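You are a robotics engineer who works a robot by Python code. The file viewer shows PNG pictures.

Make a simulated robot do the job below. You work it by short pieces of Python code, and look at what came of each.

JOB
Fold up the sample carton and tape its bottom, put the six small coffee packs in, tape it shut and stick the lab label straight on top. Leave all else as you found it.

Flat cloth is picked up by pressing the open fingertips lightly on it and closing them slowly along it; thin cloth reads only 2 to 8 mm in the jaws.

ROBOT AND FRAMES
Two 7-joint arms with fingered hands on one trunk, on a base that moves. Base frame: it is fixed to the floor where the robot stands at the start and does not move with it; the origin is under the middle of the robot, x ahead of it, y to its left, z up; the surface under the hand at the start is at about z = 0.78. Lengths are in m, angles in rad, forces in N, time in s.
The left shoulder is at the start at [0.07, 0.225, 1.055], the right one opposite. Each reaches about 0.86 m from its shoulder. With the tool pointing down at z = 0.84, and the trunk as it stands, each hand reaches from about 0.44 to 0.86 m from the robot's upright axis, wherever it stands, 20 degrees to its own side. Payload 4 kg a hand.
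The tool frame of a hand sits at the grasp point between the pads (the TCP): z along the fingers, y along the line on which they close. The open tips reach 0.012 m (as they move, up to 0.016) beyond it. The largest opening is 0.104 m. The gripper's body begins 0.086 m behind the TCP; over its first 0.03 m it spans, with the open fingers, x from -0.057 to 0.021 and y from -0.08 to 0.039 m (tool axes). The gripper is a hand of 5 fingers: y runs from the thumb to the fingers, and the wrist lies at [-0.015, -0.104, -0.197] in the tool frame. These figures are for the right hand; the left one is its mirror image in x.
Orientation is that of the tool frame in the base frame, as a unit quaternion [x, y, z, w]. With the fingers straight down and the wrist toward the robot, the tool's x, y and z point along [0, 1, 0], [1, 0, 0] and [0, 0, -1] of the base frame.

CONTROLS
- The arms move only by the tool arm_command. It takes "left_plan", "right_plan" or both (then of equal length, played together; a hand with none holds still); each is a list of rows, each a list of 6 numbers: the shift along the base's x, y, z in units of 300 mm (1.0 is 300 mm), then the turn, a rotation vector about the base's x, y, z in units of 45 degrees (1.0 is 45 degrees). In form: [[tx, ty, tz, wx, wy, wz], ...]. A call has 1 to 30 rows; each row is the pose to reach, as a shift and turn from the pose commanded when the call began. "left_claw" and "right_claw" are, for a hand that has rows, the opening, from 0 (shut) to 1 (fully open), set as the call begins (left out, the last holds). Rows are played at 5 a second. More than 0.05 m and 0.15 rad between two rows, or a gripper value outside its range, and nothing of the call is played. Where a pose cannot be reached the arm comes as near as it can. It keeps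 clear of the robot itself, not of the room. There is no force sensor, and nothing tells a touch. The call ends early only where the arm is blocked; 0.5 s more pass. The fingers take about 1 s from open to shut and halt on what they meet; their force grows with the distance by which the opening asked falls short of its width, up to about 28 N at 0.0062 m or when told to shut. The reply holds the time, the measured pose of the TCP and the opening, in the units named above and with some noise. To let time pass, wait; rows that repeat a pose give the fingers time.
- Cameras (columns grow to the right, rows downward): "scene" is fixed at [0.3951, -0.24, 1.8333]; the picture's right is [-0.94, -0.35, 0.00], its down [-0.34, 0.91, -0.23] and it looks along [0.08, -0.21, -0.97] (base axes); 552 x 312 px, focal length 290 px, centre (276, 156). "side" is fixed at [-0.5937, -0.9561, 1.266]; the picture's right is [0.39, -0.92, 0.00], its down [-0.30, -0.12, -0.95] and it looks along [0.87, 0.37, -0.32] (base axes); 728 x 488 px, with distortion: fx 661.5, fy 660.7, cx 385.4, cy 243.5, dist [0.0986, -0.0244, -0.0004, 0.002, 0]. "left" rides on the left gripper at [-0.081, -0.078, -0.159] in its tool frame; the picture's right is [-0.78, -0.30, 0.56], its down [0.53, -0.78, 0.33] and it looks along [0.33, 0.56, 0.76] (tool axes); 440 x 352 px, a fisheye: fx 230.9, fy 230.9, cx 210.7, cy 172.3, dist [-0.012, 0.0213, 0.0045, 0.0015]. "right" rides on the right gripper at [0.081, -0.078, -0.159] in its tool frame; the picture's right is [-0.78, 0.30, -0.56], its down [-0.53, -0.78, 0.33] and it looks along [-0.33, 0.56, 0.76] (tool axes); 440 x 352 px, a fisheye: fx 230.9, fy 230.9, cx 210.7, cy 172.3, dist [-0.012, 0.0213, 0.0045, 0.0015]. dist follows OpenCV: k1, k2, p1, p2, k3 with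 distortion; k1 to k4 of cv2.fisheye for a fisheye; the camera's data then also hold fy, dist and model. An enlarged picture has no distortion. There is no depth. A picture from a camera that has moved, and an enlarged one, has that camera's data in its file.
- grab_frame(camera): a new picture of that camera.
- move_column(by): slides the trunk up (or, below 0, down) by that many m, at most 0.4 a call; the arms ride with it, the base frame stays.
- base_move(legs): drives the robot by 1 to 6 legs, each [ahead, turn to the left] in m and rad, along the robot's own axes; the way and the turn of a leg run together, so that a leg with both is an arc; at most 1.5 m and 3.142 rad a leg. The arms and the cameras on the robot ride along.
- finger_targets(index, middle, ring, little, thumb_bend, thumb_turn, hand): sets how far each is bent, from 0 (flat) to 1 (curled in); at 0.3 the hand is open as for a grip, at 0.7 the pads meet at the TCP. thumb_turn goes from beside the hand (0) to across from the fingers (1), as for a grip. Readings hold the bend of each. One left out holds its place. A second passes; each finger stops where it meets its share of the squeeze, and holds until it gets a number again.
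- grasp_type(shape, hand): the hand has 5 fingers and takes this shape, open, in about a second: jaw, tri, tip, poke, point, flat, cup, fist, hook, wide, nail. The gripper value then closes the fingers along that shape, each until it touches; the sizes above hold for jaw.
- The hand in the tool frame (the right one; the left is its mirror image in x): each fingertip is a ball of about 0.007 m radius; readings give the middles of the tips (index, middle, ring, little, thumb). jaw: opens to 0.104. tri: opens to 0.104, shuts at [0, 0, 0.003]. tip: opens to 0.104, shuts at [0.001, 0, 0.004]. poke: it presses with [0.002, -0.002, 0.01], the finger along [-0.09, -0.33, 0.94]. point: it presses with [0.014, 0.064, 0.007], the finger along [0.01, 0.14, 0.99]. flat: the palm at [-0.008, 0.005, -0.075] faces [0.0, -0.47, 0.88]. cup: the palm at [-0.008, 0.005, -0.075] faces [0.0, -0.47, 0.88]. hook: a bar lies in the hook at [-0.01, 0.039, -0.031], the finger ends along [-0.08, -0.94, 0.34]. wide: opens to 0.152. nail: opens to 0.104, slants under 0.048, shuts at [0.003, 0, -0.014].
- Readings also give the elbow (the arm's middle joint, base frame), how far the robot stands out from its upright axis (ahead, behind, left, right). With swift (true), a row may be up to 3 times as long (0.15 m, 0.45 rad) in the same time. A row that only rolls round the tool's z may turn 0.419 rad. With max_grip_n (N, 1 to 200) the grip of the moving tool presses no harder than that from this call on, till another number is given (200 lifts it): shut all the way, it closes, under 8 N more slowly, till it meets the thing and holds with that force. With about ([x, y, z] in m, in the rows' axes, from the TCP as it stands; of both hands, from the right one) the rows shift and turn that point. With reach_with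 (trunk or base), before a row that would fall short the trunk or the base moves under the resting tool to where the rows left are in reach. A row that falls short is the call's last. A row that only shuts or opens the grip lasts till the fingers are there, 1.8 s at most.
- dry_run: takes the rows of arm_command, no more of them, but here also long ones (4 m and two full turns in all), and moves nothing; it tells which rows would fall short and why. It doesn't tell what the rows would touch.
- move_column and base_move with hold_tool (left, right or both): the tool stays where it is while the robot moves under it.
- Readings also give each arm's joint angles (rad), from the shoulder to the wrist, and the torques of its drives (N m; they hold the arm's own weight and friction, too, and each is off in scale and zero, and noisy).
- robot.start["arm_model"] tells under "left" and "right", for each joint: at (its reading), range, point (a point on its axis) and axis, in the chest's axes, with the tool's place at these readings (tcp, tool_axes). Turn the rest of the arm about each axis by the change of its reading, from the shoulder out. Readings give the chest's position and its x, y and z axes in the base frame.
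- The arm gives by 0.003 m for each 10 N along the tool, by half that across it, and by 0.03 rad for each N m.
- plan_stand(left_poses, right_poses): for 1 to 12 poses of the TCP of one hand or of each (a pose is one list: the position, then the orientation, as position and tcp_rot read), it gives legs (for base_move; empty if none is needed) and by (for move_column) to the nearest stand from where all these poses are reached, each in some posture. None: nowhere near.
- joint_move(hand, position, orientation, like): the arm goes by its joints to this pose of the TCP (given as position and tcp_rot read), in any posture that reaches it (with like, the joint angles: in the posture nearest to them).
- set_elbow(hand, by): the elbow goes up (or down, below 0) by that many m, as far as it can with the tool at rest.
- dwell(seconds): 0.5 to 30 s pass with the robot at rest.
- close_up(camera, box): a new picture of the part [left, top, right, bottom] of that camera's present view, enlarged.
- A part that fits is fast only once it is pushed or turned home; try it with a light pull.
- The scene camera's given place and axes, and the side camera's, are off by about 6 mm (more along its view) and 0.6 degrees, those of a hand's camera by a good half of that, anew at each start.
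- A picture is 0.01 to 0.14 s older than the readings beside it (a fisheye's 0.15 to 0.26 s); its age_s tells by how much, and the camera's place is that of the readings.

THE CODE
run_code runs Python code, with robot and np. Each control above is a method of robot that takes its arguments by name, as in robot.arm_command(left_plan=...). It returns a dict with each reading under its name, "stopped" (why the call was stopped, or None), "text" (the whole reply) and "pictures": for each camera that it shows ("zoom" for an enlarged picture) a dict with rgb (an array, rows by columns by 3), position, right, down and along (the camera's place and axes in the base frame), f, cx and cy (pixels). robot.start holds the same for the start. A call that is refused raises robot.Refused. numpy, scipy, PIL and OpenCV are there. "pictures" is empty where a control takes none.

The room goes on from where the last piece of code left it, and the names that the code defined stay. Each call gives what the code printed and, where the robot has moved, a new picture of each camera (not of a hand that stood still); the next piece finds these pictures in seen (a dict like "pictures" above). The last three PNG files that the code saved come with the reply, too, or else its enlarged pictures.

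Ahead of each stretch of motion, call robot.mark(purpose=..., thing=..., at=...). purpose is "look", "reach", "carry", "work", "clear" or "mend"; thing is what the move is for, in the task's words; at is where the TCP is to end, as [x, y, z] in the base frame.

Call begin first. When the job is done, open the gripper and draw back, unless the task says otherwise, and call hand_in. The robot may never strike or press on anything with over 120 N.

Request:
begin()

```text
The code runs in /workdir/runs/start0.
time: 0.0
left_position: [0.6095, -0.0261, 1.0203]
left_tcp_rot: [0.707, 0.708, 0.0, 0.001]
left_grip_width: 0.1035
left_shape: jaw
left_bend: [0.3, 0.3, 0.3, 0.3, 0.3, 0.97]
left_fingertips: [[-0.0057, 0.0584, 0.0031], [0.0107, 0.0592, 0.0037], [0.0274, 0.0599, 0.0003], [0.0431, 0.0573, -0.019], [-0.0005, -0.0587, 0.0021]]
left_joint angles: [1.37, -0.077, -0.696, 1.368, 0.426, -1.967, 0.77]
left_joint torques: [18.42, 1.27, 4.47, 3.12, -0.54, 0.73, -0.07]
left_elbow: [0.3941, 0.1869, 1.0046]
right_position: [0.3706, -0.4518, 1.0755]
right_tcp_rot: [0.707, 0.707, 0.001, -0.001]
right_grip_width: 0.1034
right_shape: jaw
right_bend: [0.3, 0.3, 0.3, 0.3, 0.3, 0.97]
right_fingertips: [[0.0052, 0.0581, 0.0027], [-0.0108, 0.059, 0.0037], [-0.0283, 0.0591, 0.0007], [-0.0432, 0.0576, -0.0194], [0.0006, -0.0596, 0.0027]]
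right_joint angles: [0.77, 2.094, -0.337, 2.0, 1.993, -1.204, 0.227]
right_joint torques: [1.4, 13.22, 8.26, -4.14, -0.14, 0.55, 0.07]
right_elbow: [-0.0258, -0.515, 1.1846]
trunk travel left (down, up): [-0.55, 0.39]
robot x, y, heading: [0.0031, -0.0016, 0.001]
stands out: [0.686, 0.27, 0.308, 0.587]
chest position: [-0.0003, -0.0012, 1.0543]
chest axes: [[1.0, 0.0, -0.0001], [0.0, 1.0, 0.0002], [0.0001, -0.0002, 1.0]]
at 0 s; pictures: scene, right, left, side
```

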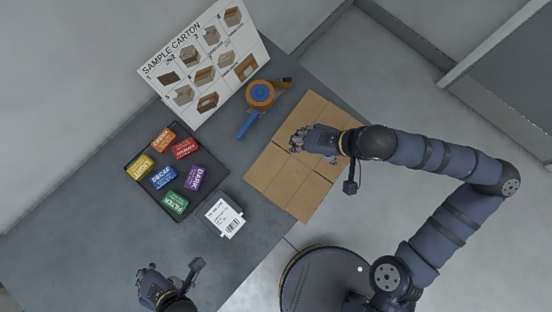

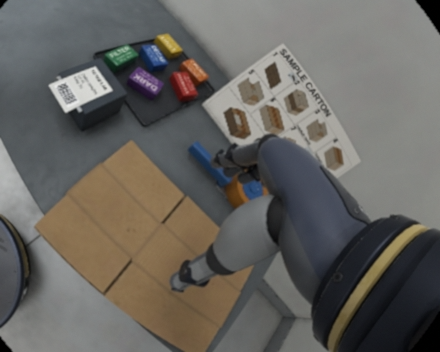

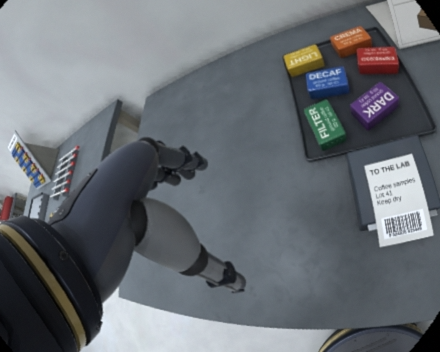

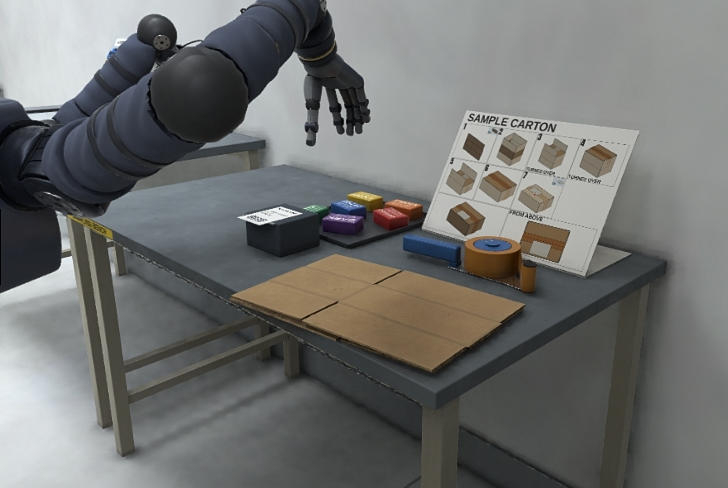

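```python
from PIL import Image
import cv2, json
print(robot.start.keys())
print(robot.start['arm_model'])
for k,p in robot.start['pictures'].items():
    print(k,{a:b for a,b in p.items() if a!='rgb'})
r=robot.close_up(camera='side',box=[420,100,650,290])
print(r['text'])
r=robot.close_up(camera='scene',box=[130,0,290,135])
r=robot.close_up(camera='side',box=[390,220,560,310])
```

```text
dict_keys(['stopped', 'text', 'time', 'left_position', 'left_tcp_rot', 'left_grip_width', 'left_shape', 'left_bend', 'left_fingertips', 'left_joint angles', 'left_joint torques', 'left_elbow', 'right_position', 'right_tcp_rot', 'right_grip_width', 'right_shape', 'right_bend', 'right_fingertips', 'right_joint angles', 'right_joint torques', 'right_elbow', 'trunk travel left (down, up)', 'robot x, y, heading', 'stands out', 'chest position', 'chest axes', 'pictures', 'arm_model'])
{'left': {'at': [1.37096, -0.07714, -0.69586, 1.36904, 0.42569, -1.96681, 0.76899], 'range': [[-1.15192, 2.96706], [-0.40143, 2.56563], [-2.56563, 2.56563], [0.03491, 2.51327], [-2.86234, 2.86234], [-2.00713, 2.00713], [-3.00197, 3.00197]], 'point': [[0.0698, 0.1552, 0.0], [0.0698, 0.2252, 0.0], [0.1666, 0.2176, -0.0196], [0.3944, 0.187, -0.05], [0.4426, 0.1244, 0.0132], [0.5054, -0.0108, 0.1623], [0.5385, -0.0108, 0.1184]], 'axis': [[0.0, -1.0, 0.0002], [0.1984, 0.0002, 0.9801], [-0.9772, 0.0771, 0.1978], [-0.1852, -0.7654, -0.6164], [-0.2975, 0.6415, -0.7071], [-0.5554, -0.7187, -0.4183], [-0.6017, 0.0002, 0.7987]], 'slides': [False, False, False, False, False, False, False], 'tcp': [0.6098, -0.0259, -0.035], 'tool_axes': [[0.0, 1.0, -0.0002], [1.0, 0.0, -0.0001], [-0.0001, -0.0002, -1.0]]}, 'right': {'at': [0.77004, 2.09457, -0.33702, 1.99997, 1.99369, -1.2041, 0.22602], 'range': [[-1.15192, 2.96706], [-0.40143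, 2.56563], [-2.56563, 2.56563], [0.03491, 2.51327], [-2.86234, 2.86234], [-2.00713, 2.00713], [-3.00197, 3.00197]], 'point': [[0.0698, -0.1548, 0.0001], [0.0698, -0.2248, 0.0001], [0.0354, -0.3105, 0.0357], [-0.0275, -0.5138, 0.1277], [0.0669, -0.5101, 0.1639], [0.2655, -0.4659, 0.2189], [0.2986, -0.4658, 0.175]], 'axis': [[0.0, -1.0, 0.0002], [-0.7178, -0.0001, -0.6962], [-0.3482, -0.8659, 0.3591], [-0.3316, 0.4721, 0.8168], [0.9422, 0.21, 0.2612], [0.18, -0.9745, 0.1339], [0.6017, 0.0014, -0.7988]], 'slides': [False, False, False, False, False, False, False], 'tcp': [0.3699, -0.4506, 0.0217], 'tool_axes': [[-0.001, 1.0, 0.001], [1.0, 0.001, -0.0002], [-0.0002, 0.001, -1.0]]}}
scene {'position': array([ 0.3951, -0.24  ,  1.8333]), 'right': array([-0.9367, -0.3501,  0.    ]), 'down': array([-0.341 ,  0.9123, -0.2268]), 'along': array([ 0.0794, -0.2124, -0.9739]), 'f': 289.8, 'cx': 276.0, 'cy': 156.0, 'age_s': 0.106}
right {'position': array([ 0.2929, -0.3695,  1.2358]), 'right': array([ 0.2981, -0.7763,  0.5555]), 'down': array([-0.7755, -0.5363, -0.3332]), 'along': array([ 0.5565, -0.3314, -0.7619]), 'f': 230.9, 'cx': 210.7, 'cy': 172.3, 'fy': 230.9, 'dist': array([-0.012 ,  0.0213,  0.0045,  0.0015]), 'model': 'fisheye', 'age_s': 0.228}
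left {'position': array([ 0.5325, -0.1061,  1.1783]), 'right': array([-0.2966, -0.7766, -0.5558]), 'down': array([-0.7778,  0.5342, -0.3314]), 'along': array([ 0.5543,  0.3341, -0.7624]), 'f': 230.9, 'cx': 210.7, 'cy': 172.3, 'fy': 230.9, 'dist': array([-0.012 ,  0.0213,  0.0045,  0.0015]), 'model': 'fisheye', 'age_s': 0.167}
side {'position': array([-0.5937, -0.9561,  1.266 ]), 'right': array([ 0.387 , -0.9221,  0.    ]), 'down': array([-0.2959, -0.1242, -0.9471]), 'along': array([ 0.8733,  0.3666, -0.3209]), 'f': 661.5, 'cx': 385.4, 'cy': 243.5, 'fy': 660.7, 'dist': array([ 0.0986, -0.0244, -0.0004,  0.002 ,  0.    ]), 'model': 'radial', 'age_s': 0.092}
2.56 times; it has an f, cx and cy of its own
at 0 s; pictures: 002_zoom.png, 003_zoom.png, 004_zoom.png
```

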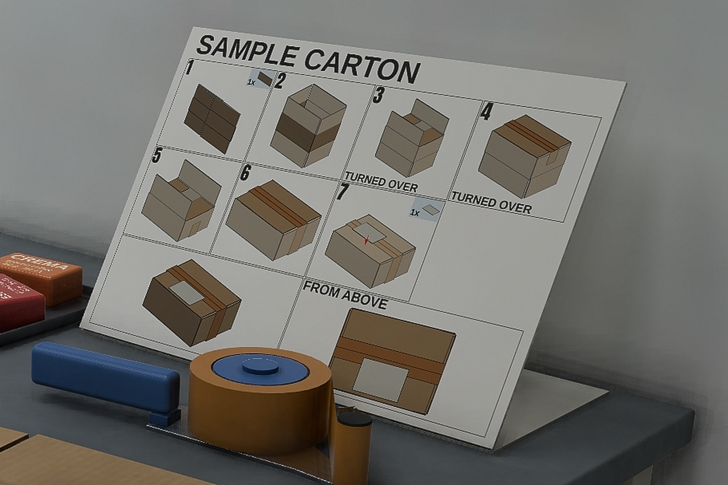

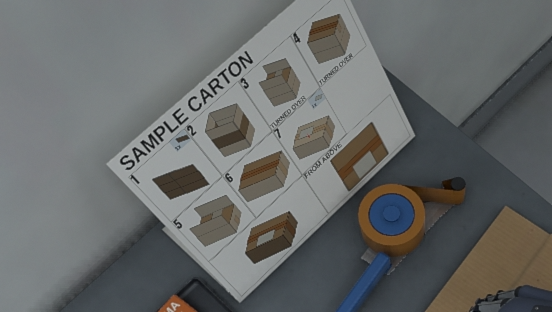

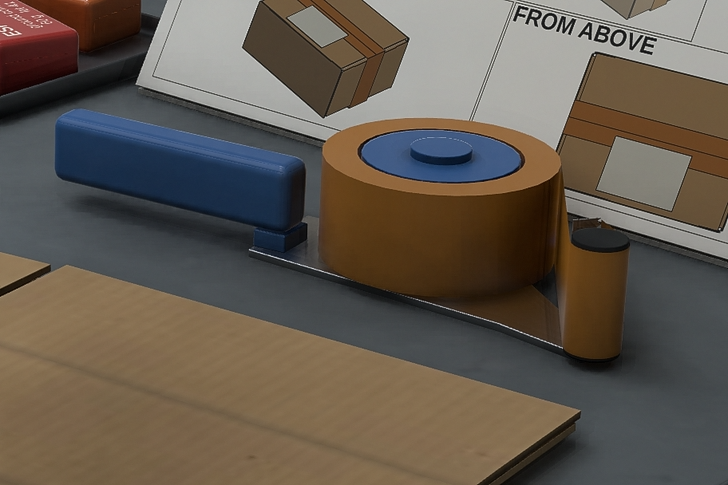

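```python
r=robot.close_up(camera='side',box=[450,118,570,198])
r=robot.close_up(camera='side',box=[520,125,640,205])
r=robot.close_up(camera='side',box=[470,165,620,275])
```

```text
at 0 s; pictures: 005_zoom.png, 006_zoom.png, 007_zoom.png
```

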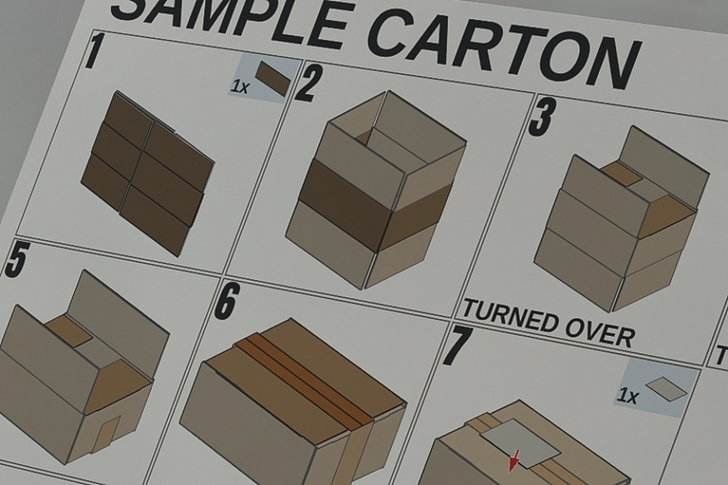

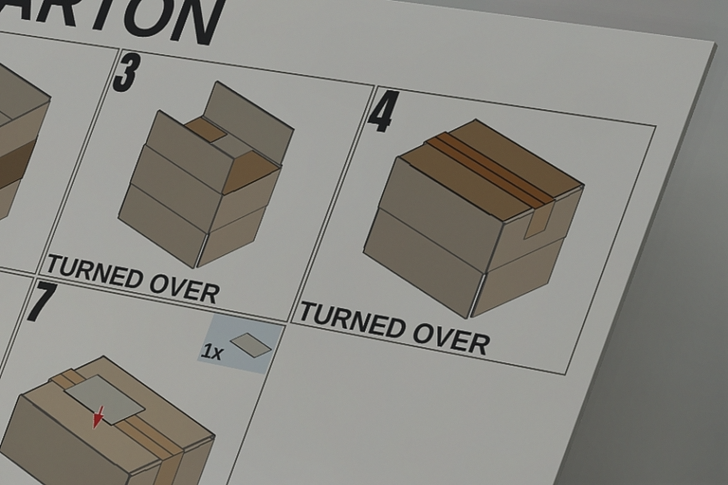

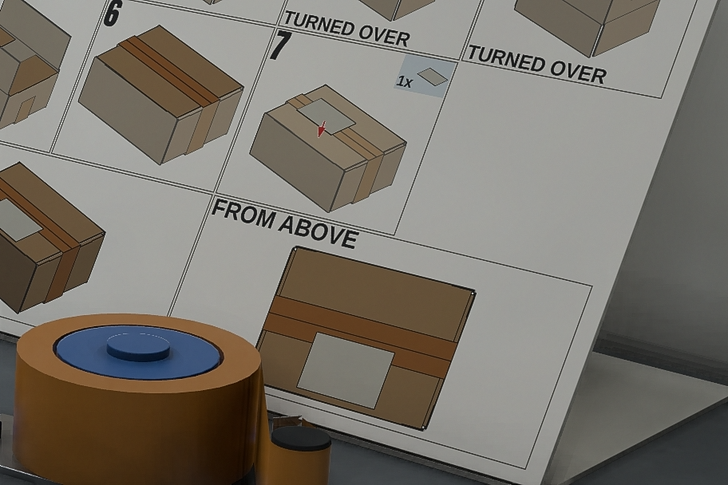

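```python
r=robot.close_up(camera='side',box=[220,240,540,390])
r=robot.close_up(camera='scene',box=[220,70,390,235])
r=robot.close_up(camera='right',box=[20,120,280,352])
```

```text
at 0 s; pictures: 008_zoom.png, 009_zoom.png, 010_zoom.png
```

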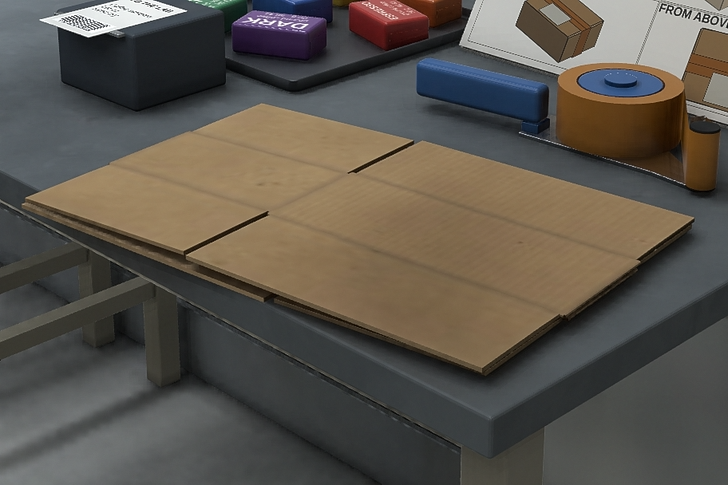

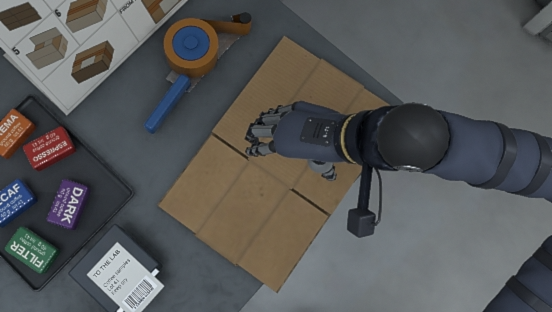

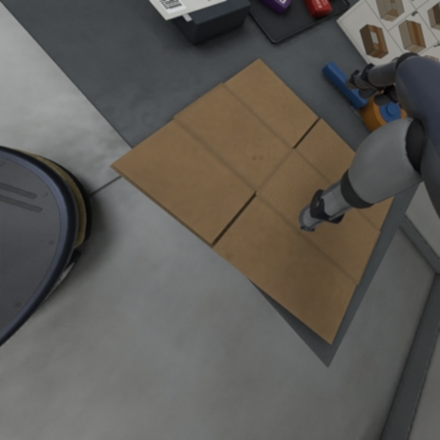

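```python
r=robot.close_up(camera='side',box=[230,180,440,270])
r=robot.close_up(camera='scene',box=[110,110,270,250])
r=robot.close_up(camera='scene',box=[215,65,315,150])
```

```text
at 0 s; pictures: 011_zoom.png, 012_zoom.png, 013_zoom.png
```

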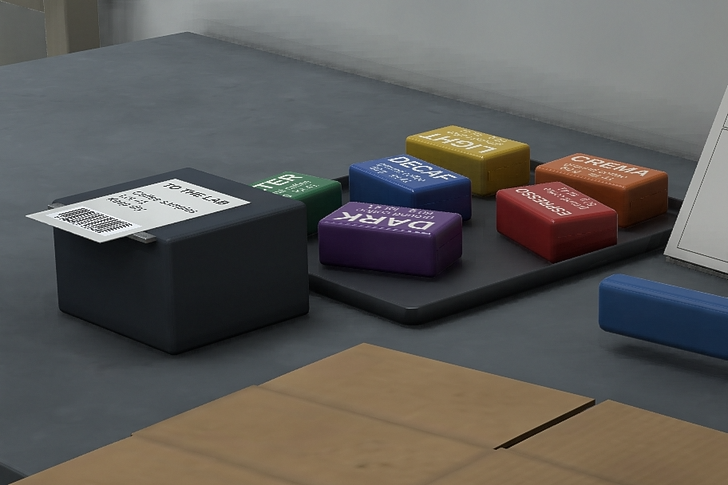

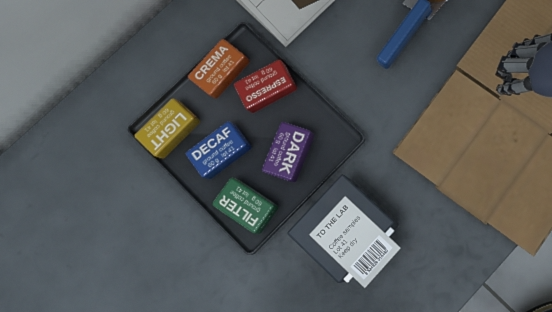

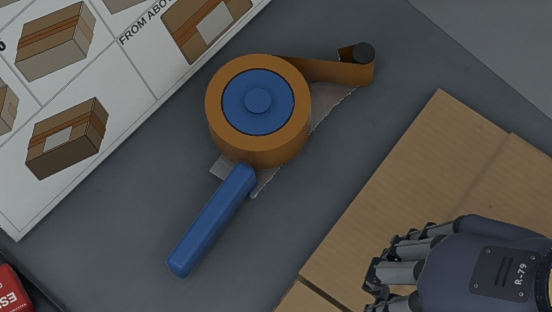

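```python
from scipy.spatial.transform import Rotation as Rot
from PIL import ImageDraw
np.set_printoptions(precision=4,suppress=True,linewidth=150)
def A(*a): return np.array(a,float)
def unit(v): v=np.array(v,float); return v/np.linalg.norm(v)
def Kof(p): return np.array([[p['f'],0,p['cx']],[0,p.get('fy',p['f']),p['cy']],[0,0,1.]])
def Rof(p): return np.array([p['right'],p['down'],p['along']],float)
def ray(p,u,v):
    pt=np.array([[[u,v]]],float)
    if p.get('model')=='fisheye': n=cv2.fisheye.undistortPoints(pt,Kof(p),np.array(p['dist'],float))[0,0]
    elif p.get('model')=='radial': n=cv2.undistortPoints(pt,Kof(p),np.array(p['dist'],float))[0,0]
    else: n=[(u-p['cx'])/p['f'],(v-p['cy'])/p.get('fy',p['f'])]
    return np.array(p['position'],float),unit(Rof(p).T@A(n[0],n[1],1))
def proj(p,P):
    P=np.atleast_2d(P).astype(float); c=(P-p['position'])@Rof(p).T
    if p.get('model')=='fisheye':
        r=np.hypot(c[:,0],c[:,1]); th=np.arctan2(r,c[:,2]); k=p['dist']
        td=th*(1+k[0]*th**2+k[1]*th**4+k[2]*th**6+k[3]*th**8); x=c[:,0]/(r+1e-12)*td; y=c[:,1]/(r+1e-12)*td
    else:
        x=c[:,0]/c[:,2]; y=c[:,1]/c[:,2]
        if p.get('model')=='radial':
            k1,k2,p1,p2,k3=p['dist']; r2=x*x+y*y; s=1+k1*r2+k2*r2**2+k3*r2**3
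            x,y=x*s+2*p1*x*y+p2*(r2+2*x*x), y*s+p1*(r2+2*y*y)+2*p2*x*y
    return np.stack([p['f']*x+p['cx'],p.get('fy',p['f'])*y+p['cy']],1)
def onz(p,u,v,z):
    o,d=ray(p,u,v); return o+d*(z-o[2])/d[2]
def tri(*obs):
    M=np.zeros((3,3)); b=np.zeros(3); rs=[ray(*o) for o in obs]
    for o,d in rs:
        Pm=np.eye(3)-np.outer(d,d); M+=Pm; b+=Pm@o
    X=np.linalg.solve(M,b)
    return X,[round(float(np.linalg.norm(np.cross(X-o,d))),4) for o,d in rs]
def zoom(cam,box):
    return robot.close_up(camera=cam,box=list(box))['pictures']['zoom']
def save(name,im):
    Image.fromarray(np.asarray(im).astype(np.uint8)).save(name)
S0=robot.start['pictures']
zs=zoom('side',[220,240,540,390]); zc=zoom('scene',[220,70,390,235]); zr=zoom('right',[20,120,280,352])
print({a:b for a,b in zs.items() if a!='rgb'})
pts={'farL':((262,103),(159,206),(259,58)),'farR':((694,218),(285,36),None),'nearL':((24,200),(277,292),(111,164)),'nearR':((483,369),None,(333,343)),'farslot':((415,141),(213,132),(321,118)),'nearslot':((186,254),(330,215),(213,244))}
for k,(a,b,c) in pts.items():
    obs=[(p,*uv) for p,uv in zip((zs,zc,zr),(a,b,c)) if uv]
    print(k,tri(*obs),[onz(*o,0.79) for o in obs])
print('table corner',tri((zs,492,420),(zr,329,365)))
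```

```text
{'position': array([-0.5937, -0.9561,  1.266 ]), 'right': array([ 0.387 , -0.9221,  0.    ]), 'down': array([-0.2959, -0.1242, -0.9471]), 'along': array([ 0.8733,  0.3666, -0.3209]), 'f': 1513.1, 'cx': 376.5, 'cy': 79.6, 'age_s': 0.092}
farL (array([ 0.5623, -0.3525,  0.8011]), [0.0051, 0.0082, 0.0042]) [array([ 0.5971, -0.3398,  0.79  ]), array([ 0.562 , -0.3456,  0.79  ]), array([ 0.5678, -0.3562,  0.79  ])]
farR (array([ 0.4527, -0.767 ,  0.8019]), [0.0074, 0.0074]) [array([ 0.4896, -0.7672,  0.79  ]), array([ 0.4507, -0.7652,  0.79  ])]
nearL (array([ 0.3017, -0.2797,  0.7973]), [0.0023, 0.0079, 0.0059]) [array([ 0.3187, -0.2696,  0.79  ]), array([ 0.2971, -0.2731,  0.79  ]), array([ 0.3042, -0.2839,  0.79  ])]
nearR (array([ 0.1905, -0.6971,  0.7989]), [0.0008, 0.0008]) [array([ 0.2065, -0.6926,  0.79  ]), array([ 0.188 , -0.7028,  0.79  ])]
farslot (array([ 0.5168, -0.5216,  0.8066]), [0.0033, 0.0059, 0.0028]) [array([ 0.5603, -0.5082,  0.79  ]), array([ 0.5172, -0.5201,  0.79  ]), array([ 0.526 , -0.5306,  0.79  ])]
nearslot (array([ 0.2565, -0.4479,  0.8022]), [0.0038, 0.0084, 0.0047]) [array([ 0.2812, -0.4377,  0.79  ]), array([ 0.2493, -0.444 ,  0.79  ]), array([ 0.2593, -0.4533,  0.79  ])]
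table corner (array([ 0.1613, -0.7124,  0.7828]), [0.0016, 0.0016])
at 0 s; pictures: 014_zoom.png, 015_zoom.png, 016_zoom.png
```

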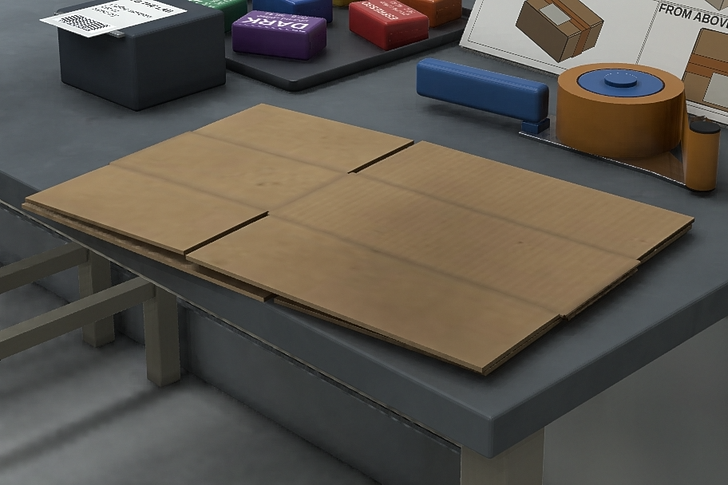

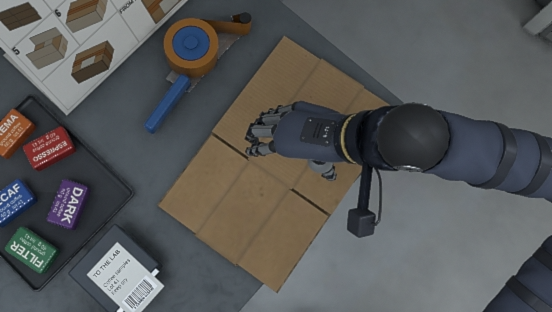

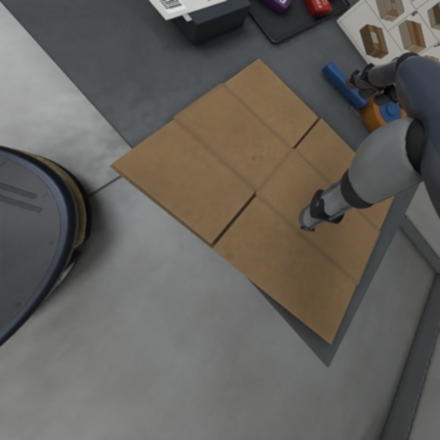

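```python
import time,os,glob
def tiles(cam,box,nx,ny):
    l,t,r,b=box; out=[]
    w=(r-l)/nx; h=(b-t)/ny
    for i in range(nx):
        for j in range(ny):
            out.append(zoom(cam,[int(max(l,l+i*w-3)),int(max(t,t+j*h-3)),int(min(r,l+(i+1)*w+3)),int(min(b,t+(j+1)*h+3))]))
    return out
def sample(pics,P):
    sh=P.shape[:2]; acc=np.zeros(sh+(3,)); ws=np.zeros(sh)
    for p in pics:
        uv=proj(p,P.reshape(-1,3)).reshape(sh+(2,)).astype(np.float32)
        H,W=p['rgb'].shape[:2]
        u=uv[...,0]-0.5; v=uv[...,1]-0.5
        w=np.clip(np.minimum(np.minimum(u,W-1-u),np.minimum(v,H-1-v)),0,1e9)**4
        w=w*(((P-p['position'])@p['along'])>0)
        im=cv2.remap(np.ascontiguousarray(p['rgb']),u,v,cv2.INTER_CUBIC)
        acc+=im*w[...,None]; ws+=w
    return np.clip(acc/np.maximum(ws,1e-9)[...,None],0,255).astype(np.uint8)
def mosaic(pics,base,box,s):
    l,t,r,b=box
    v=dict(position=pics[0]['position'],right=base['right'],down=base['down'],along=base['along'],f=base['f']*s,cx=(base['cx']-l)*s,cy=(base['cy']-t)*s)
    U,V=np.meshgrid(np.arange(int((r-l)*s))+.5,np.arange(int((b-t)*s))+.5)
    D=np.stack([(U-v['cx'])/v['f'],(V-v['cy'])/v['f'],np.ones_like(U)],-1)@Rof(v)
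    v['rgb']=sample(pics,D+v['position']); return v
t0=time.time()
Tc=tiles('scene',[0,0,400,312],4,5); print(time.time()-t0)
Mc=mosaic(Tc,S0['scene'],[0,0,400,312],4)
Ts=tiles('side',[200,90,680,420],4,4)
Ms=mosaic(Ts,S0['side'],[200,90,680,420],3.4)
save('Mc.png',Mc['rgb']); save('Ms.png',Ms['rgb'])
print(time.time()-t0, robot.grab_frame(camera='scene')['text'])
```

```text
11.298712968826294
62.37872815132141 taken
at 0 s; pictures: Mc.png, Ms.png
```

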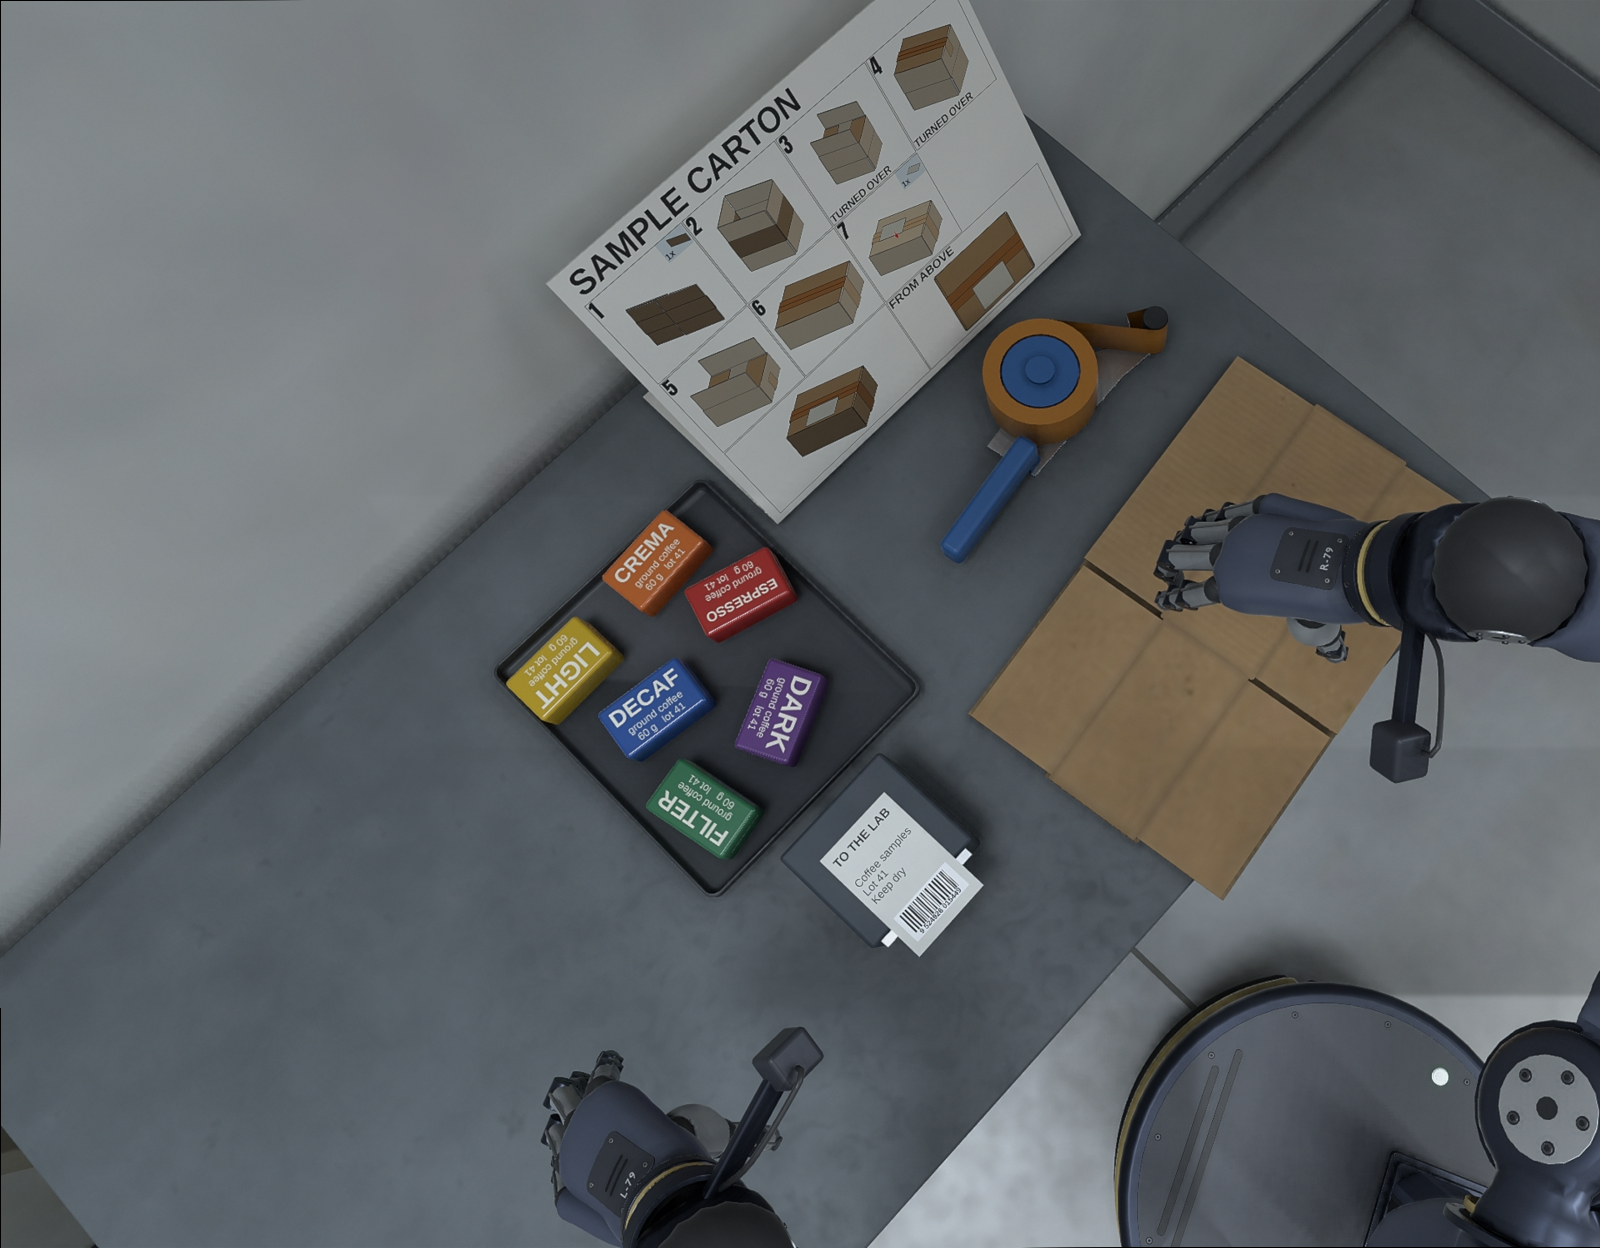

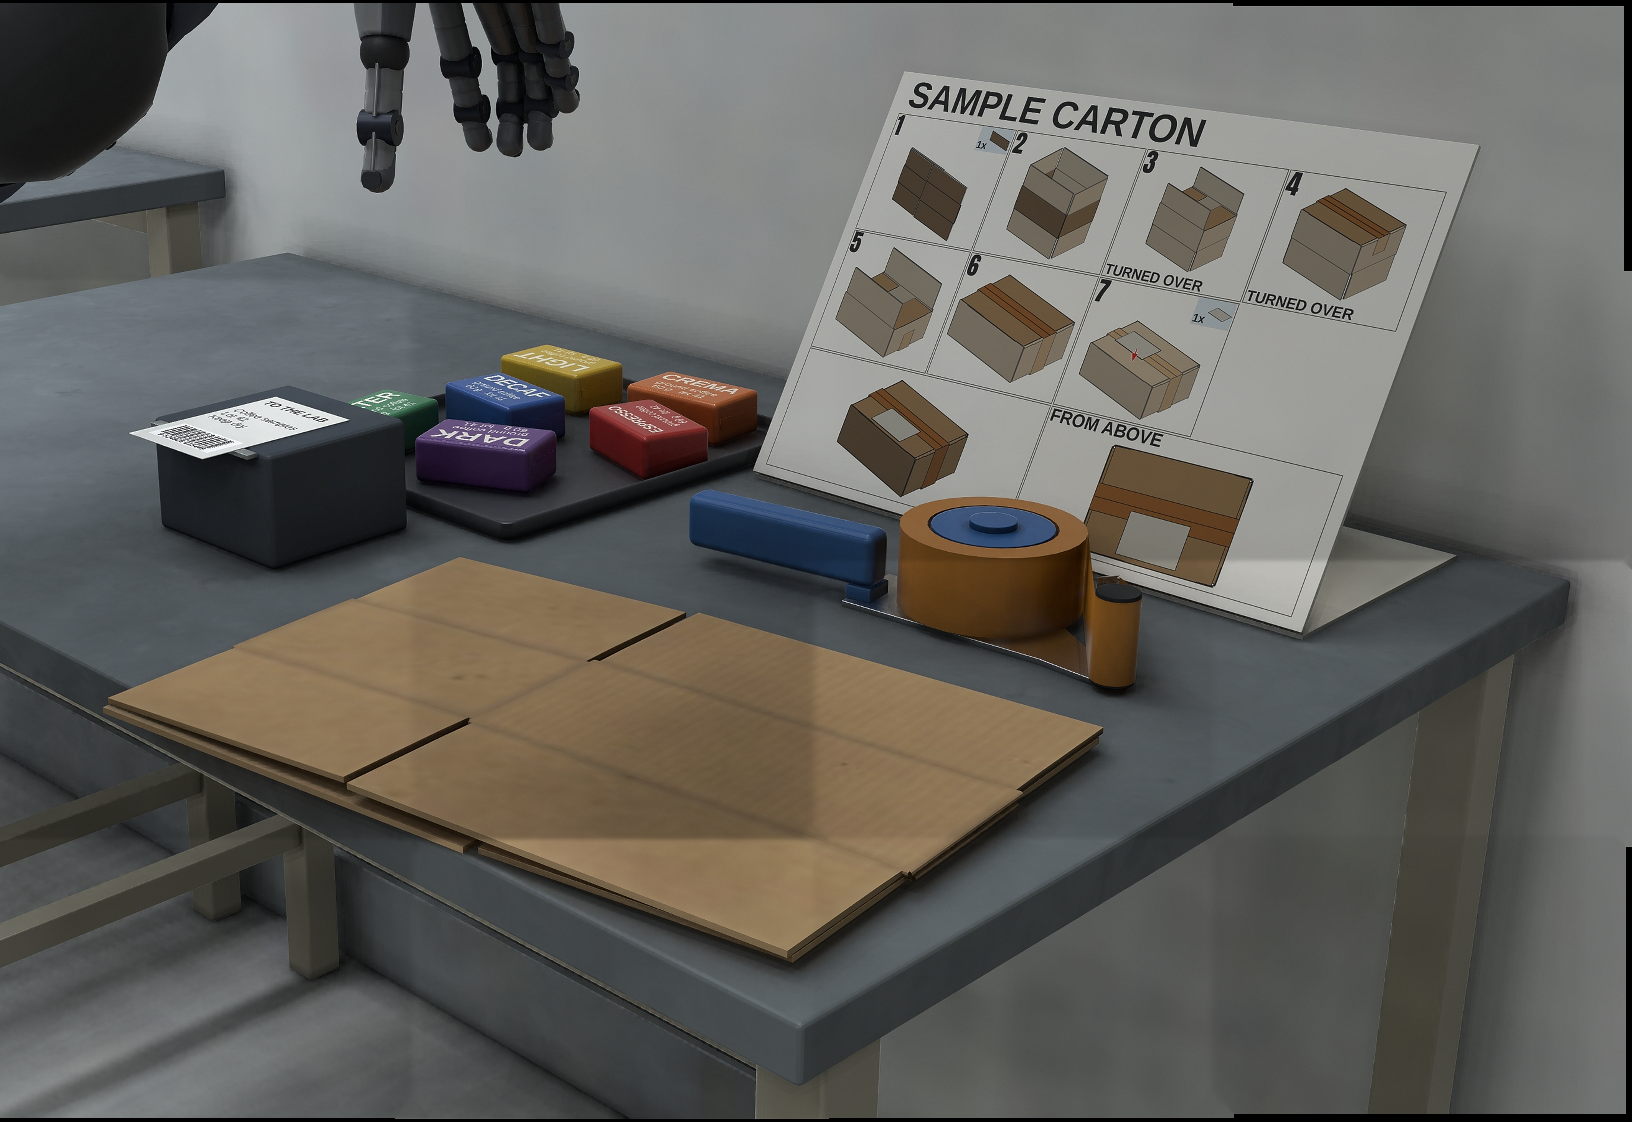

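```python
zl1=zoom('left',[270,10,440,260]); zr1=zoom('right',[40,20,220,170]); zr2=zoom('right',[190,30,370,200])
for z in (zl1,zr1,zr2): print({a:b for a,b in z.items() if a!='rgb'},z['rgb'].shape)
def up(p,s):
    q=dict(p); q['rgb']=cv2.resize(p['rgb'],None,fx=s,fy=s,interpolation=cv2.INTER_CUBIC)
    for k in ('f','fy','cx','cy'):
        if k in q: q[k]=q[k]*s
    return q
zl1=up(zl1,2.5); zr1=up(zr1,2.5); zr2=up(zr2,2.5)
save('a.png',zl1['rgb']); save('b.png',zr1['rgb']); save('c.png',zr2['rgb'])
```

```text
{'position': array([ 0.5325, -0.1061,  1.1783]), 'right': array([-0.2966, -0.7766, -0.5558]), 'down': array([-0.7778,  0.5342, -0.3314]), 'along': array([ 0.5543,  0.3341, -0.7624]), 'f': 159.6, 'cx': 97.5, 'cy': 342.1, 'age_s': 0.167} (440, 440, 3)
{'position': array([ 0.2929, -0.3695,  1.2358]), 'right': array([ 0.2981, -0.7763,  0.5555]), 'down': array([-0.7755, -0.5363, -0.3332]), 'along': array([ 0.5565, -0.3314, -0.7619]), 'f': 381.0, 'cx': 421.7, 'cy': 410.0, 'age_s': 0.228} (440, 440, 3)
{'position': array([ 0.2929, -0.3695,  1.2358]), 'right': array([ 0.2981, -0.7763,  0.5555]), 'down': array([-0.7755, -0.5363, -0.3332]), 'along': array([ 0.5565, -0.3314, -0.7619]), 'f': 408.2, 'cx': 42.0, 'cy': 367.9, 'age_s': 0.228} (440, 440, 3)
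at 0 s; pictures: a.png, b.png, c.png
```

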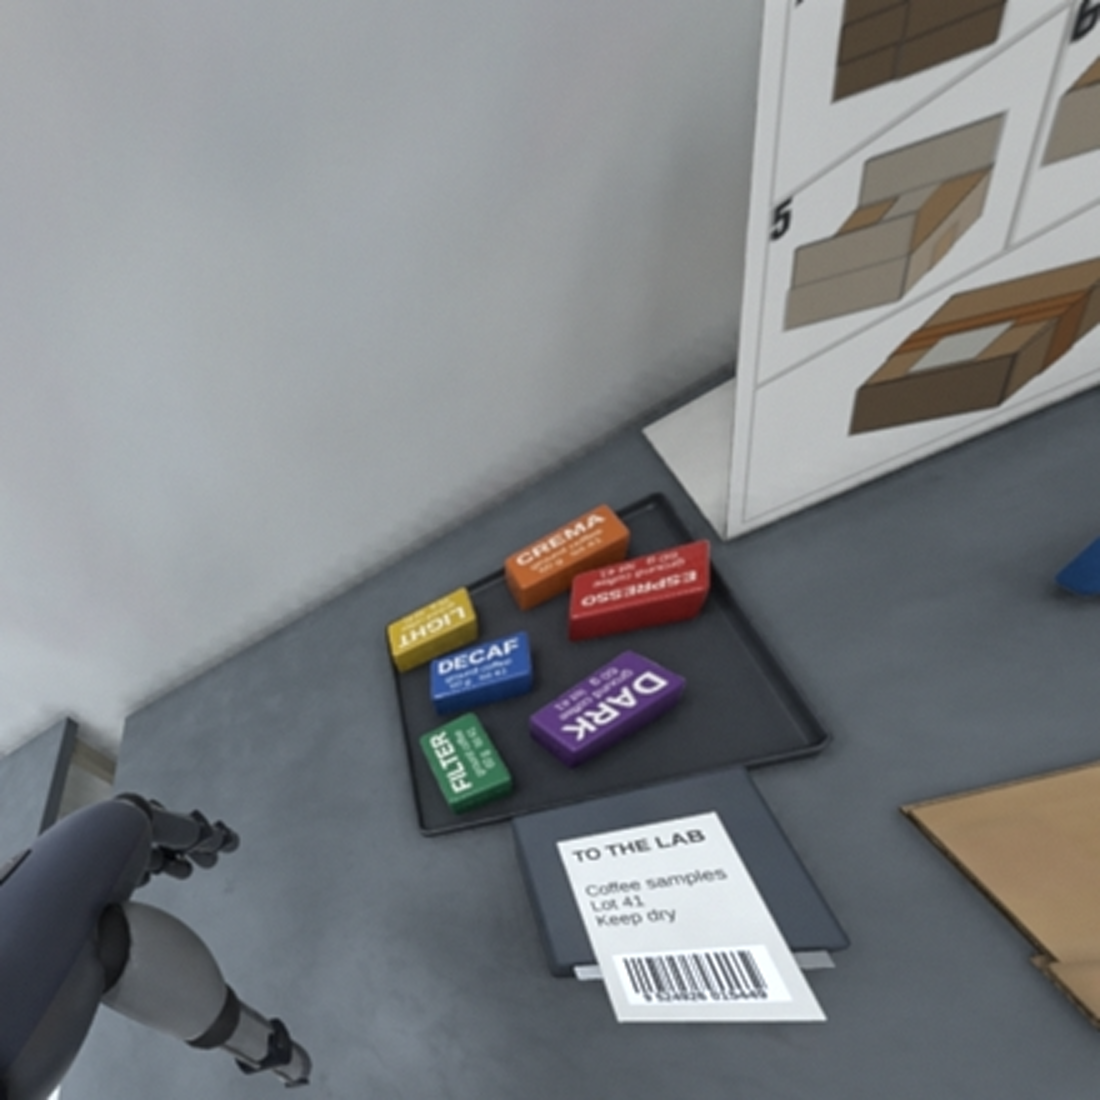

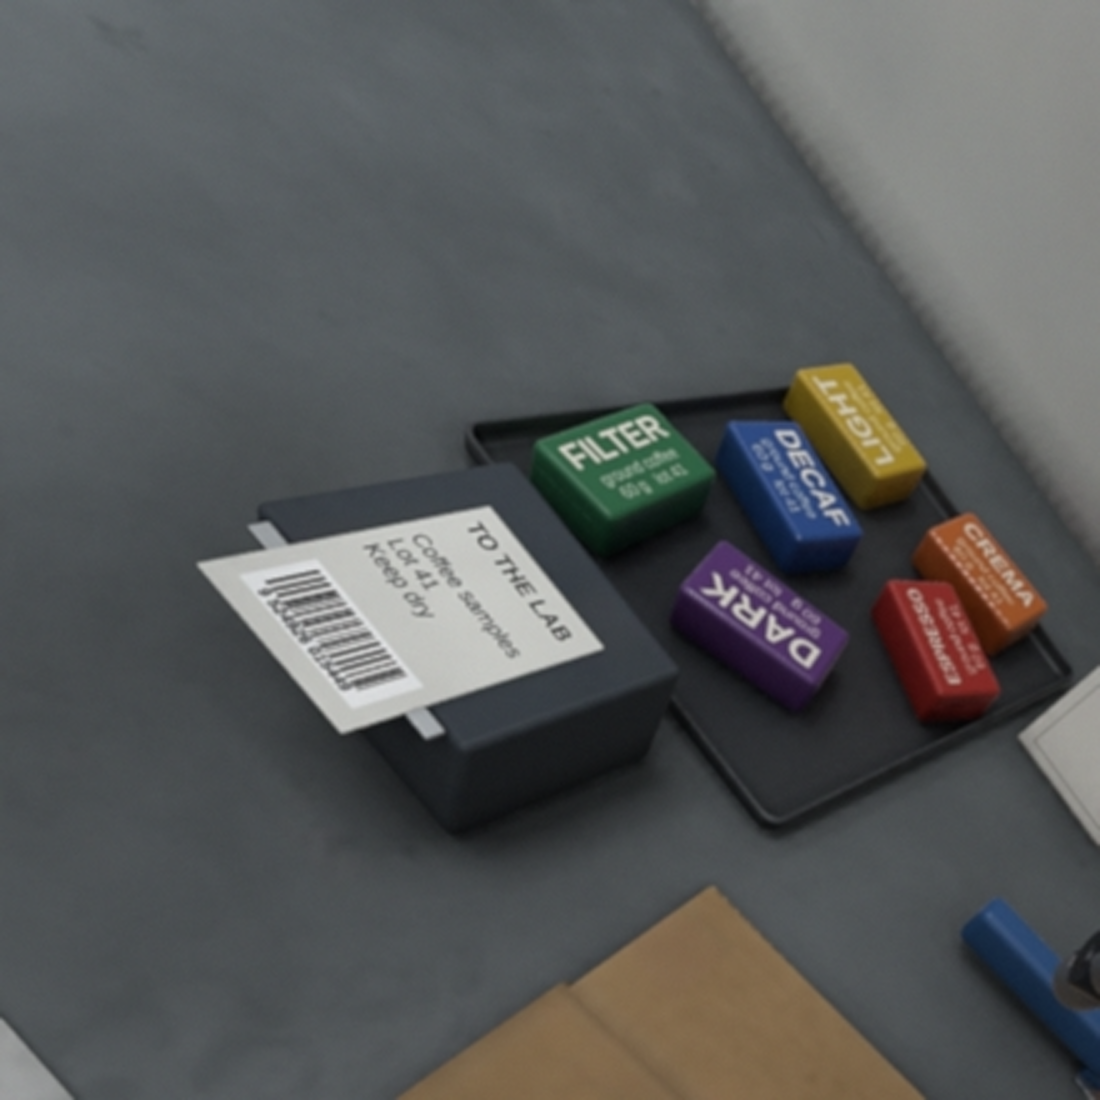

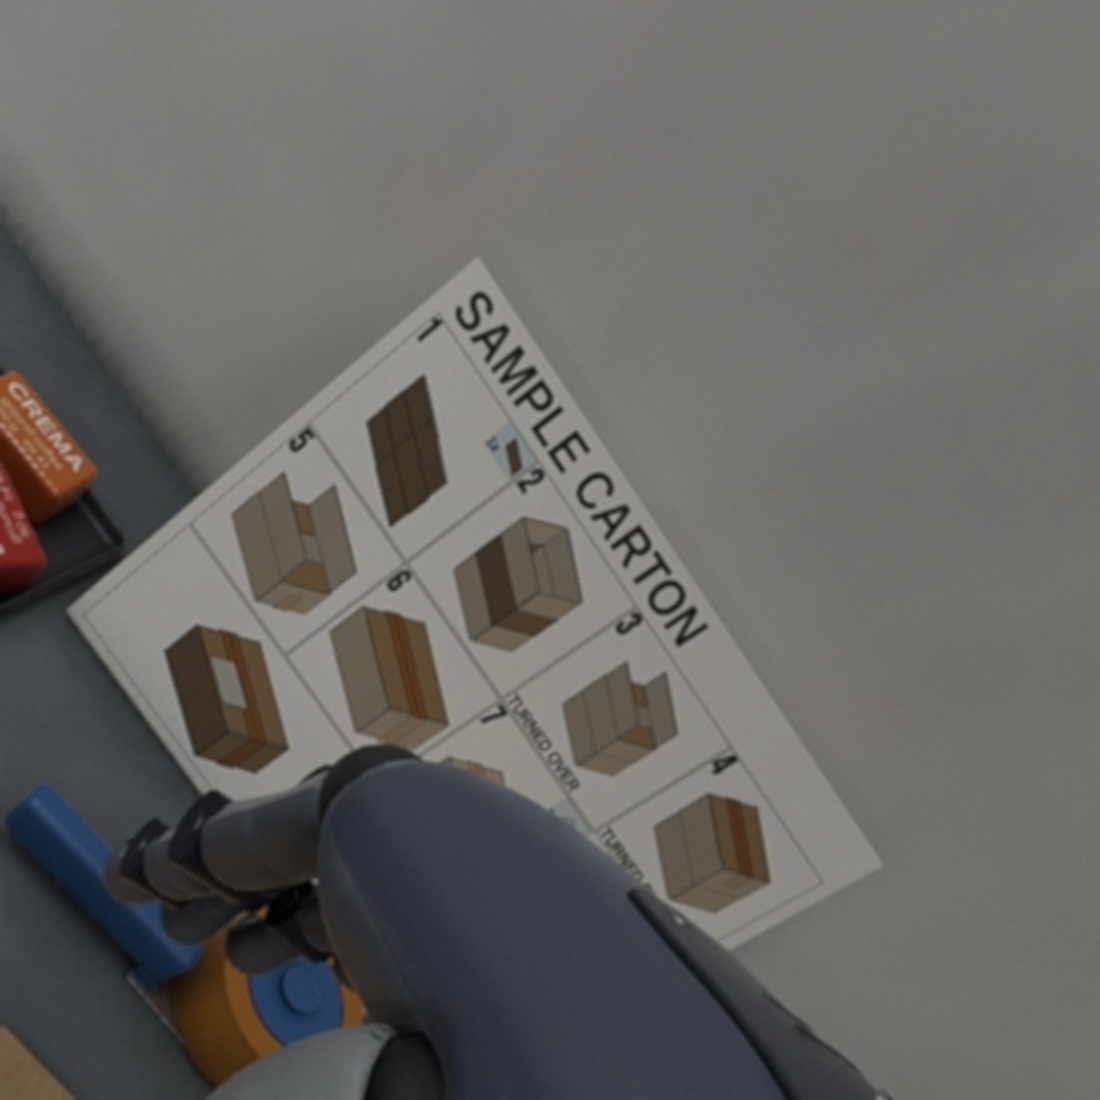

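```python
from scipy.optimize import least_squares
def tipsW(r,h):
    R=Rot.from_quat(r[h+'_tcp_rot']); return np.array(r[h+'_position'])+R.apply(np.array(r[h+'_fingertips']))
tR=tipsW(robot.start,'right'); tL=tipsW(robot.start,'left')
V={'Mc':(Mc,'scene',1.5),'Ms':(Ms,'side',1.5),'zl1':(zl1,'left',2.5),'zr1':(zr1,'right',2.5),'zr2':(zr2,'right',2.5),'zr':(zr,'right',1.2)}
F={
'lTL':dict(Mc=(820,860),Ms=(260,397),zl1=(557,843),zr1=(491,506)),
'lTR':dict(Mc=(885,793),Ms=(349,416),zl1=(716,812),zr1=(604,647)),
'lBL':dict(Mc=(919,956),Ms=(129,433),zl1=(618,1021),zr1=(196,563)),
'lBR':dict(Mc=(984,885),Ms=(205,459),zl1=(827,1020),zr1=(341,733)),
'cTL':dict(Mc=(547,285),Ms=(905,71),zr2=(477,256)),
'cTR':dict(Ms=(1479,146),zr2=(883,866)),
'cBL':dict(Mc=(778,521),Ms=(753,470),zr2=(67,608),zr1=(1019,738),zl1=(727,537)),
'cBR':dict(Mc=(1081,235),Ms=(1302,632)),
'farL':dict(Mc=(970,714),Ms=(461,557),zr1=(714,886),zl1=(901,808)),
'farR':dict(Mc=(1238,356),Ms=(1103,728)),
'nearL':dict(Mc=(1224,899),Ms=(108,699),zr=(111,164)),
'nearR':dict(Ms=(789,950),zr=(333,343)),
'fslot':dict(Mc=(1084,566),Ms=(686,612)),
'nslot':dict(Mc=(1329,736),Ms=(345,777)),
'fslot_in':dict(Mc=(1160,619),Ms=(594,660)),
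'nslot_in':dict(Mc=(1250,680),Ms=(468,718)),
'hub':dict(Mc=(1040,369),Ms=(993,520),zr2=(303,988)),
'roller':dict(Mc=(1156,318),Ms=(1118,592)),
}
KN=[('Ms',(376,177),tR[4]),('Ms',(479,138),tR[0]),('Ms',(510,143),tR[1]),('Ms',(539,137),tR[2])]
cams=['scene','side','left','right']
def corr(p,c):
    q=dict(p); R=Rot.from_rotvec(c[3:]); q['position']=p['position']+c[:3]
    for k in ('right','down','along'): q[k]=R.apply(np.array(p[k],float))
    return q
names=list(F)
X0=np.array([tri(*[(V[v][0],*uv) for v,uv in F[n].items()])[0] for n in names])
def res(x):
    C={c:x[6*i:6*i+6] for i,c in enumerate(cams)}; X=x[24:].reshape(-1,3); out=[]
    Q={v:corr(p,C[c]) for v,(p,c,s) in V.items()}
    for n,P in zip(names,X):
        for v,uv in F[n].items(): out+=list((proj(Q[v],P)[0]-uv)/V[v][2])
    for v,uv,P in KN: out+=list((proj(Q[v],P)[0]-uv)/5)
    for c in cams:
        k=1 if c in('scene','side') else .55
        out+=list(C[c][:3]/(0.005*k))+list(C[c][3:]/(0.007*k))
    return np.array(out)
sol=least_squares(res,np.r_[np.zeros(24),X0.ravel()],loss='soft_l1')
CC={c:sol.x[6*i:6*i+6] for i,c in enumerate(cams)}; print(CC, np.abs(sol.fun).max(), np.sqrt((sol.fun**2).mean()))
PT=dict(zip(names,sol.x[24:].reshape(-1,3)))
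for n in names: print(n,PT[n])
Mc2=corr(Mc,CC['scene']); Ms2=corr(Ms,CC['side'])
print(proj(Mc2,tR),proj(Mc2,tL),proj(Ms2,tR))
```

```text
{'scene': array([ 0.0016, -0.0026, -0.0005, -0.0064, -0.0045,  0.0039]), 'side': array([-0.0014, -0.0012, -0.0007, -0.0044,  0.0089, -0.0009]), 'left': array([ 0.0018, -0.0033,  0.0023, -0.0022, -0.0007,  0.0005]), 'right': array([-0.    ,  0.0006,  0.0003,  0.0018, -0.    ,  0.0003])} 10.093518871590542 0.9760163929907414
lTL [ 0.6303 -0.1907  0.8535]
lTR [ 0.6023 -0.2616  0.8556]
lBL [ 0.5239 -0.1497  0.8537]
lBR [ 0.4964 -0.2211  0.8536]
cTL [ 0.9526 -0.5183  1.0424]
cTR [ 0.7906 -0.9083  1.0416]
cBL [ 0.8129 -0.4614  0.7825]
cBR [ 0.654  -0.8509  0.7812]
farL [ 0.5729 -0.3552  0.7836]
farR [ 0.4602 -0.776   0.7895]
nearL [ 0.3028 -0.2827  0.7853]
nearR [ 0.1881 -0.701   0.7899]
fslot [ 0.5251 -0.523   0.7903]
nslot [ 0.26   -0.4504  0.7903]
fslot_in [ 0.4416 -0.5016  0.7893]
nslot_in [ 0.344  -0.4745  0.7907]
hub [ 0.6264 -0.6751  0.8343]
roller [ 0.5434 -0.7641  0.8321]
[[1168.5211  596.761 ]
 [1175.2126  575.4936]
 [1184.0499  551.1724]
 [1195.6888  523.0417]
 [1335.9059  650.5187]] [[ 612.0763 1060.2707]
 [ 600.3412 1084.2917]
 [ 585.8024 1110.0733]
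 [ 565.1604 1141.6442]
 [ 769.2127 1135.3082]] [[480.9208 136.813 ]
 [510.1944 140.6845]
 [541.6712 137.0887]
 [567.2741  99.0923]
 [376.5278 177.1566]]
at 0 s; pictures: none, as the robot has not moved
```

```python
Q={v:corr(p,CC[c]) for v,(p,c,s) in V.items()}
for n in names:
    for v,uv in F[n].items():
        e=proj(Q[v],PT[n])[0]-uv
        if np.linalg.norm(e)>3: print(n,v,e)
ZT=0.78
for uv in [(868,1246),(1193,880),(1030,118),(1480,490),(0,955),(640,380),(97,1246)]: print(uv,onz(Mc2,*uv,ZT))
for uv in [(803,1020),(1567,577),(288,253),(0,625)]: print(uv,onz(Ms2,*uv,ZT))
for a,b in [('farL','farR'),('nearL','nearR'),('farL','nearL'),('farR','nearR'),('farL','fslot'),('fslot','fslot_in'),('fslot_in','nslot_in'),('nslot','nslot_in'),('lTL','lTR'),('lTL','lBL')]:
    d=PT[b]-PT[a]; print(a,b,np.linalg.norm(d),np.degrees(np.arctan2(d[1],d[0])))
zg1=zoom('side',[490,235,550,300]); zg2=zoom('scene',[255,68,305,105]); zg3=zoom('side',[210,280,400,350])
```

```text
lTL Ms [15.1403 -0.2497]
(868, 1246) [0.4838 0.0852 0.78  ]
(1193, 880) [ 0.3319 -0.2885  0.78  ]
(1030, 118) [ 0.753  -0.9601  0.78  ]
(1480, 490) [ 0.1974 -0.7305  0.78  ]
(0, 955) [1.2874 0.1413 0.78  ]
(640, 380) [ 1.0034 -0.5489  0.78  ]
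(97, 1246) [1.0814 0.3116 0.78  ]
(803, 1020) [ 0.1545 -0.7186  0.78  ]
(1567, 577) [ 0.8123 -0.9887  0.78  ]
(288, 253) [1.2978 0.2033 0.78  ]
(0, 625) [ 0.377  -0.1559  0.78  ]
farL farR 0.43564178569266426 -104.9821075018375
nearL nearR 0.4337654654176477 -105.33501720789685
farL nearL 0.2796026252665502 164.97436887869736
farR nearR 0.28227706376502704 164.59523813193053
farL fslot 0.17461419102913286 -105.89214399110244
fslot fslot_in 0.08620933093863513 165.64012876498956
fslot_in nslot_in 0.10132589524977648 164.45671147411286
nslot nslot_in 0.0873136784638607 -15.976281085034795
lTL lTR 0.0763177937208309 -111.55596413065172
lTL lBL 0.1140553008189398 158.9178958574185
at 0 s; pictures: 057_zoom.png, 058_zoom.png, 059_zoom.png
```

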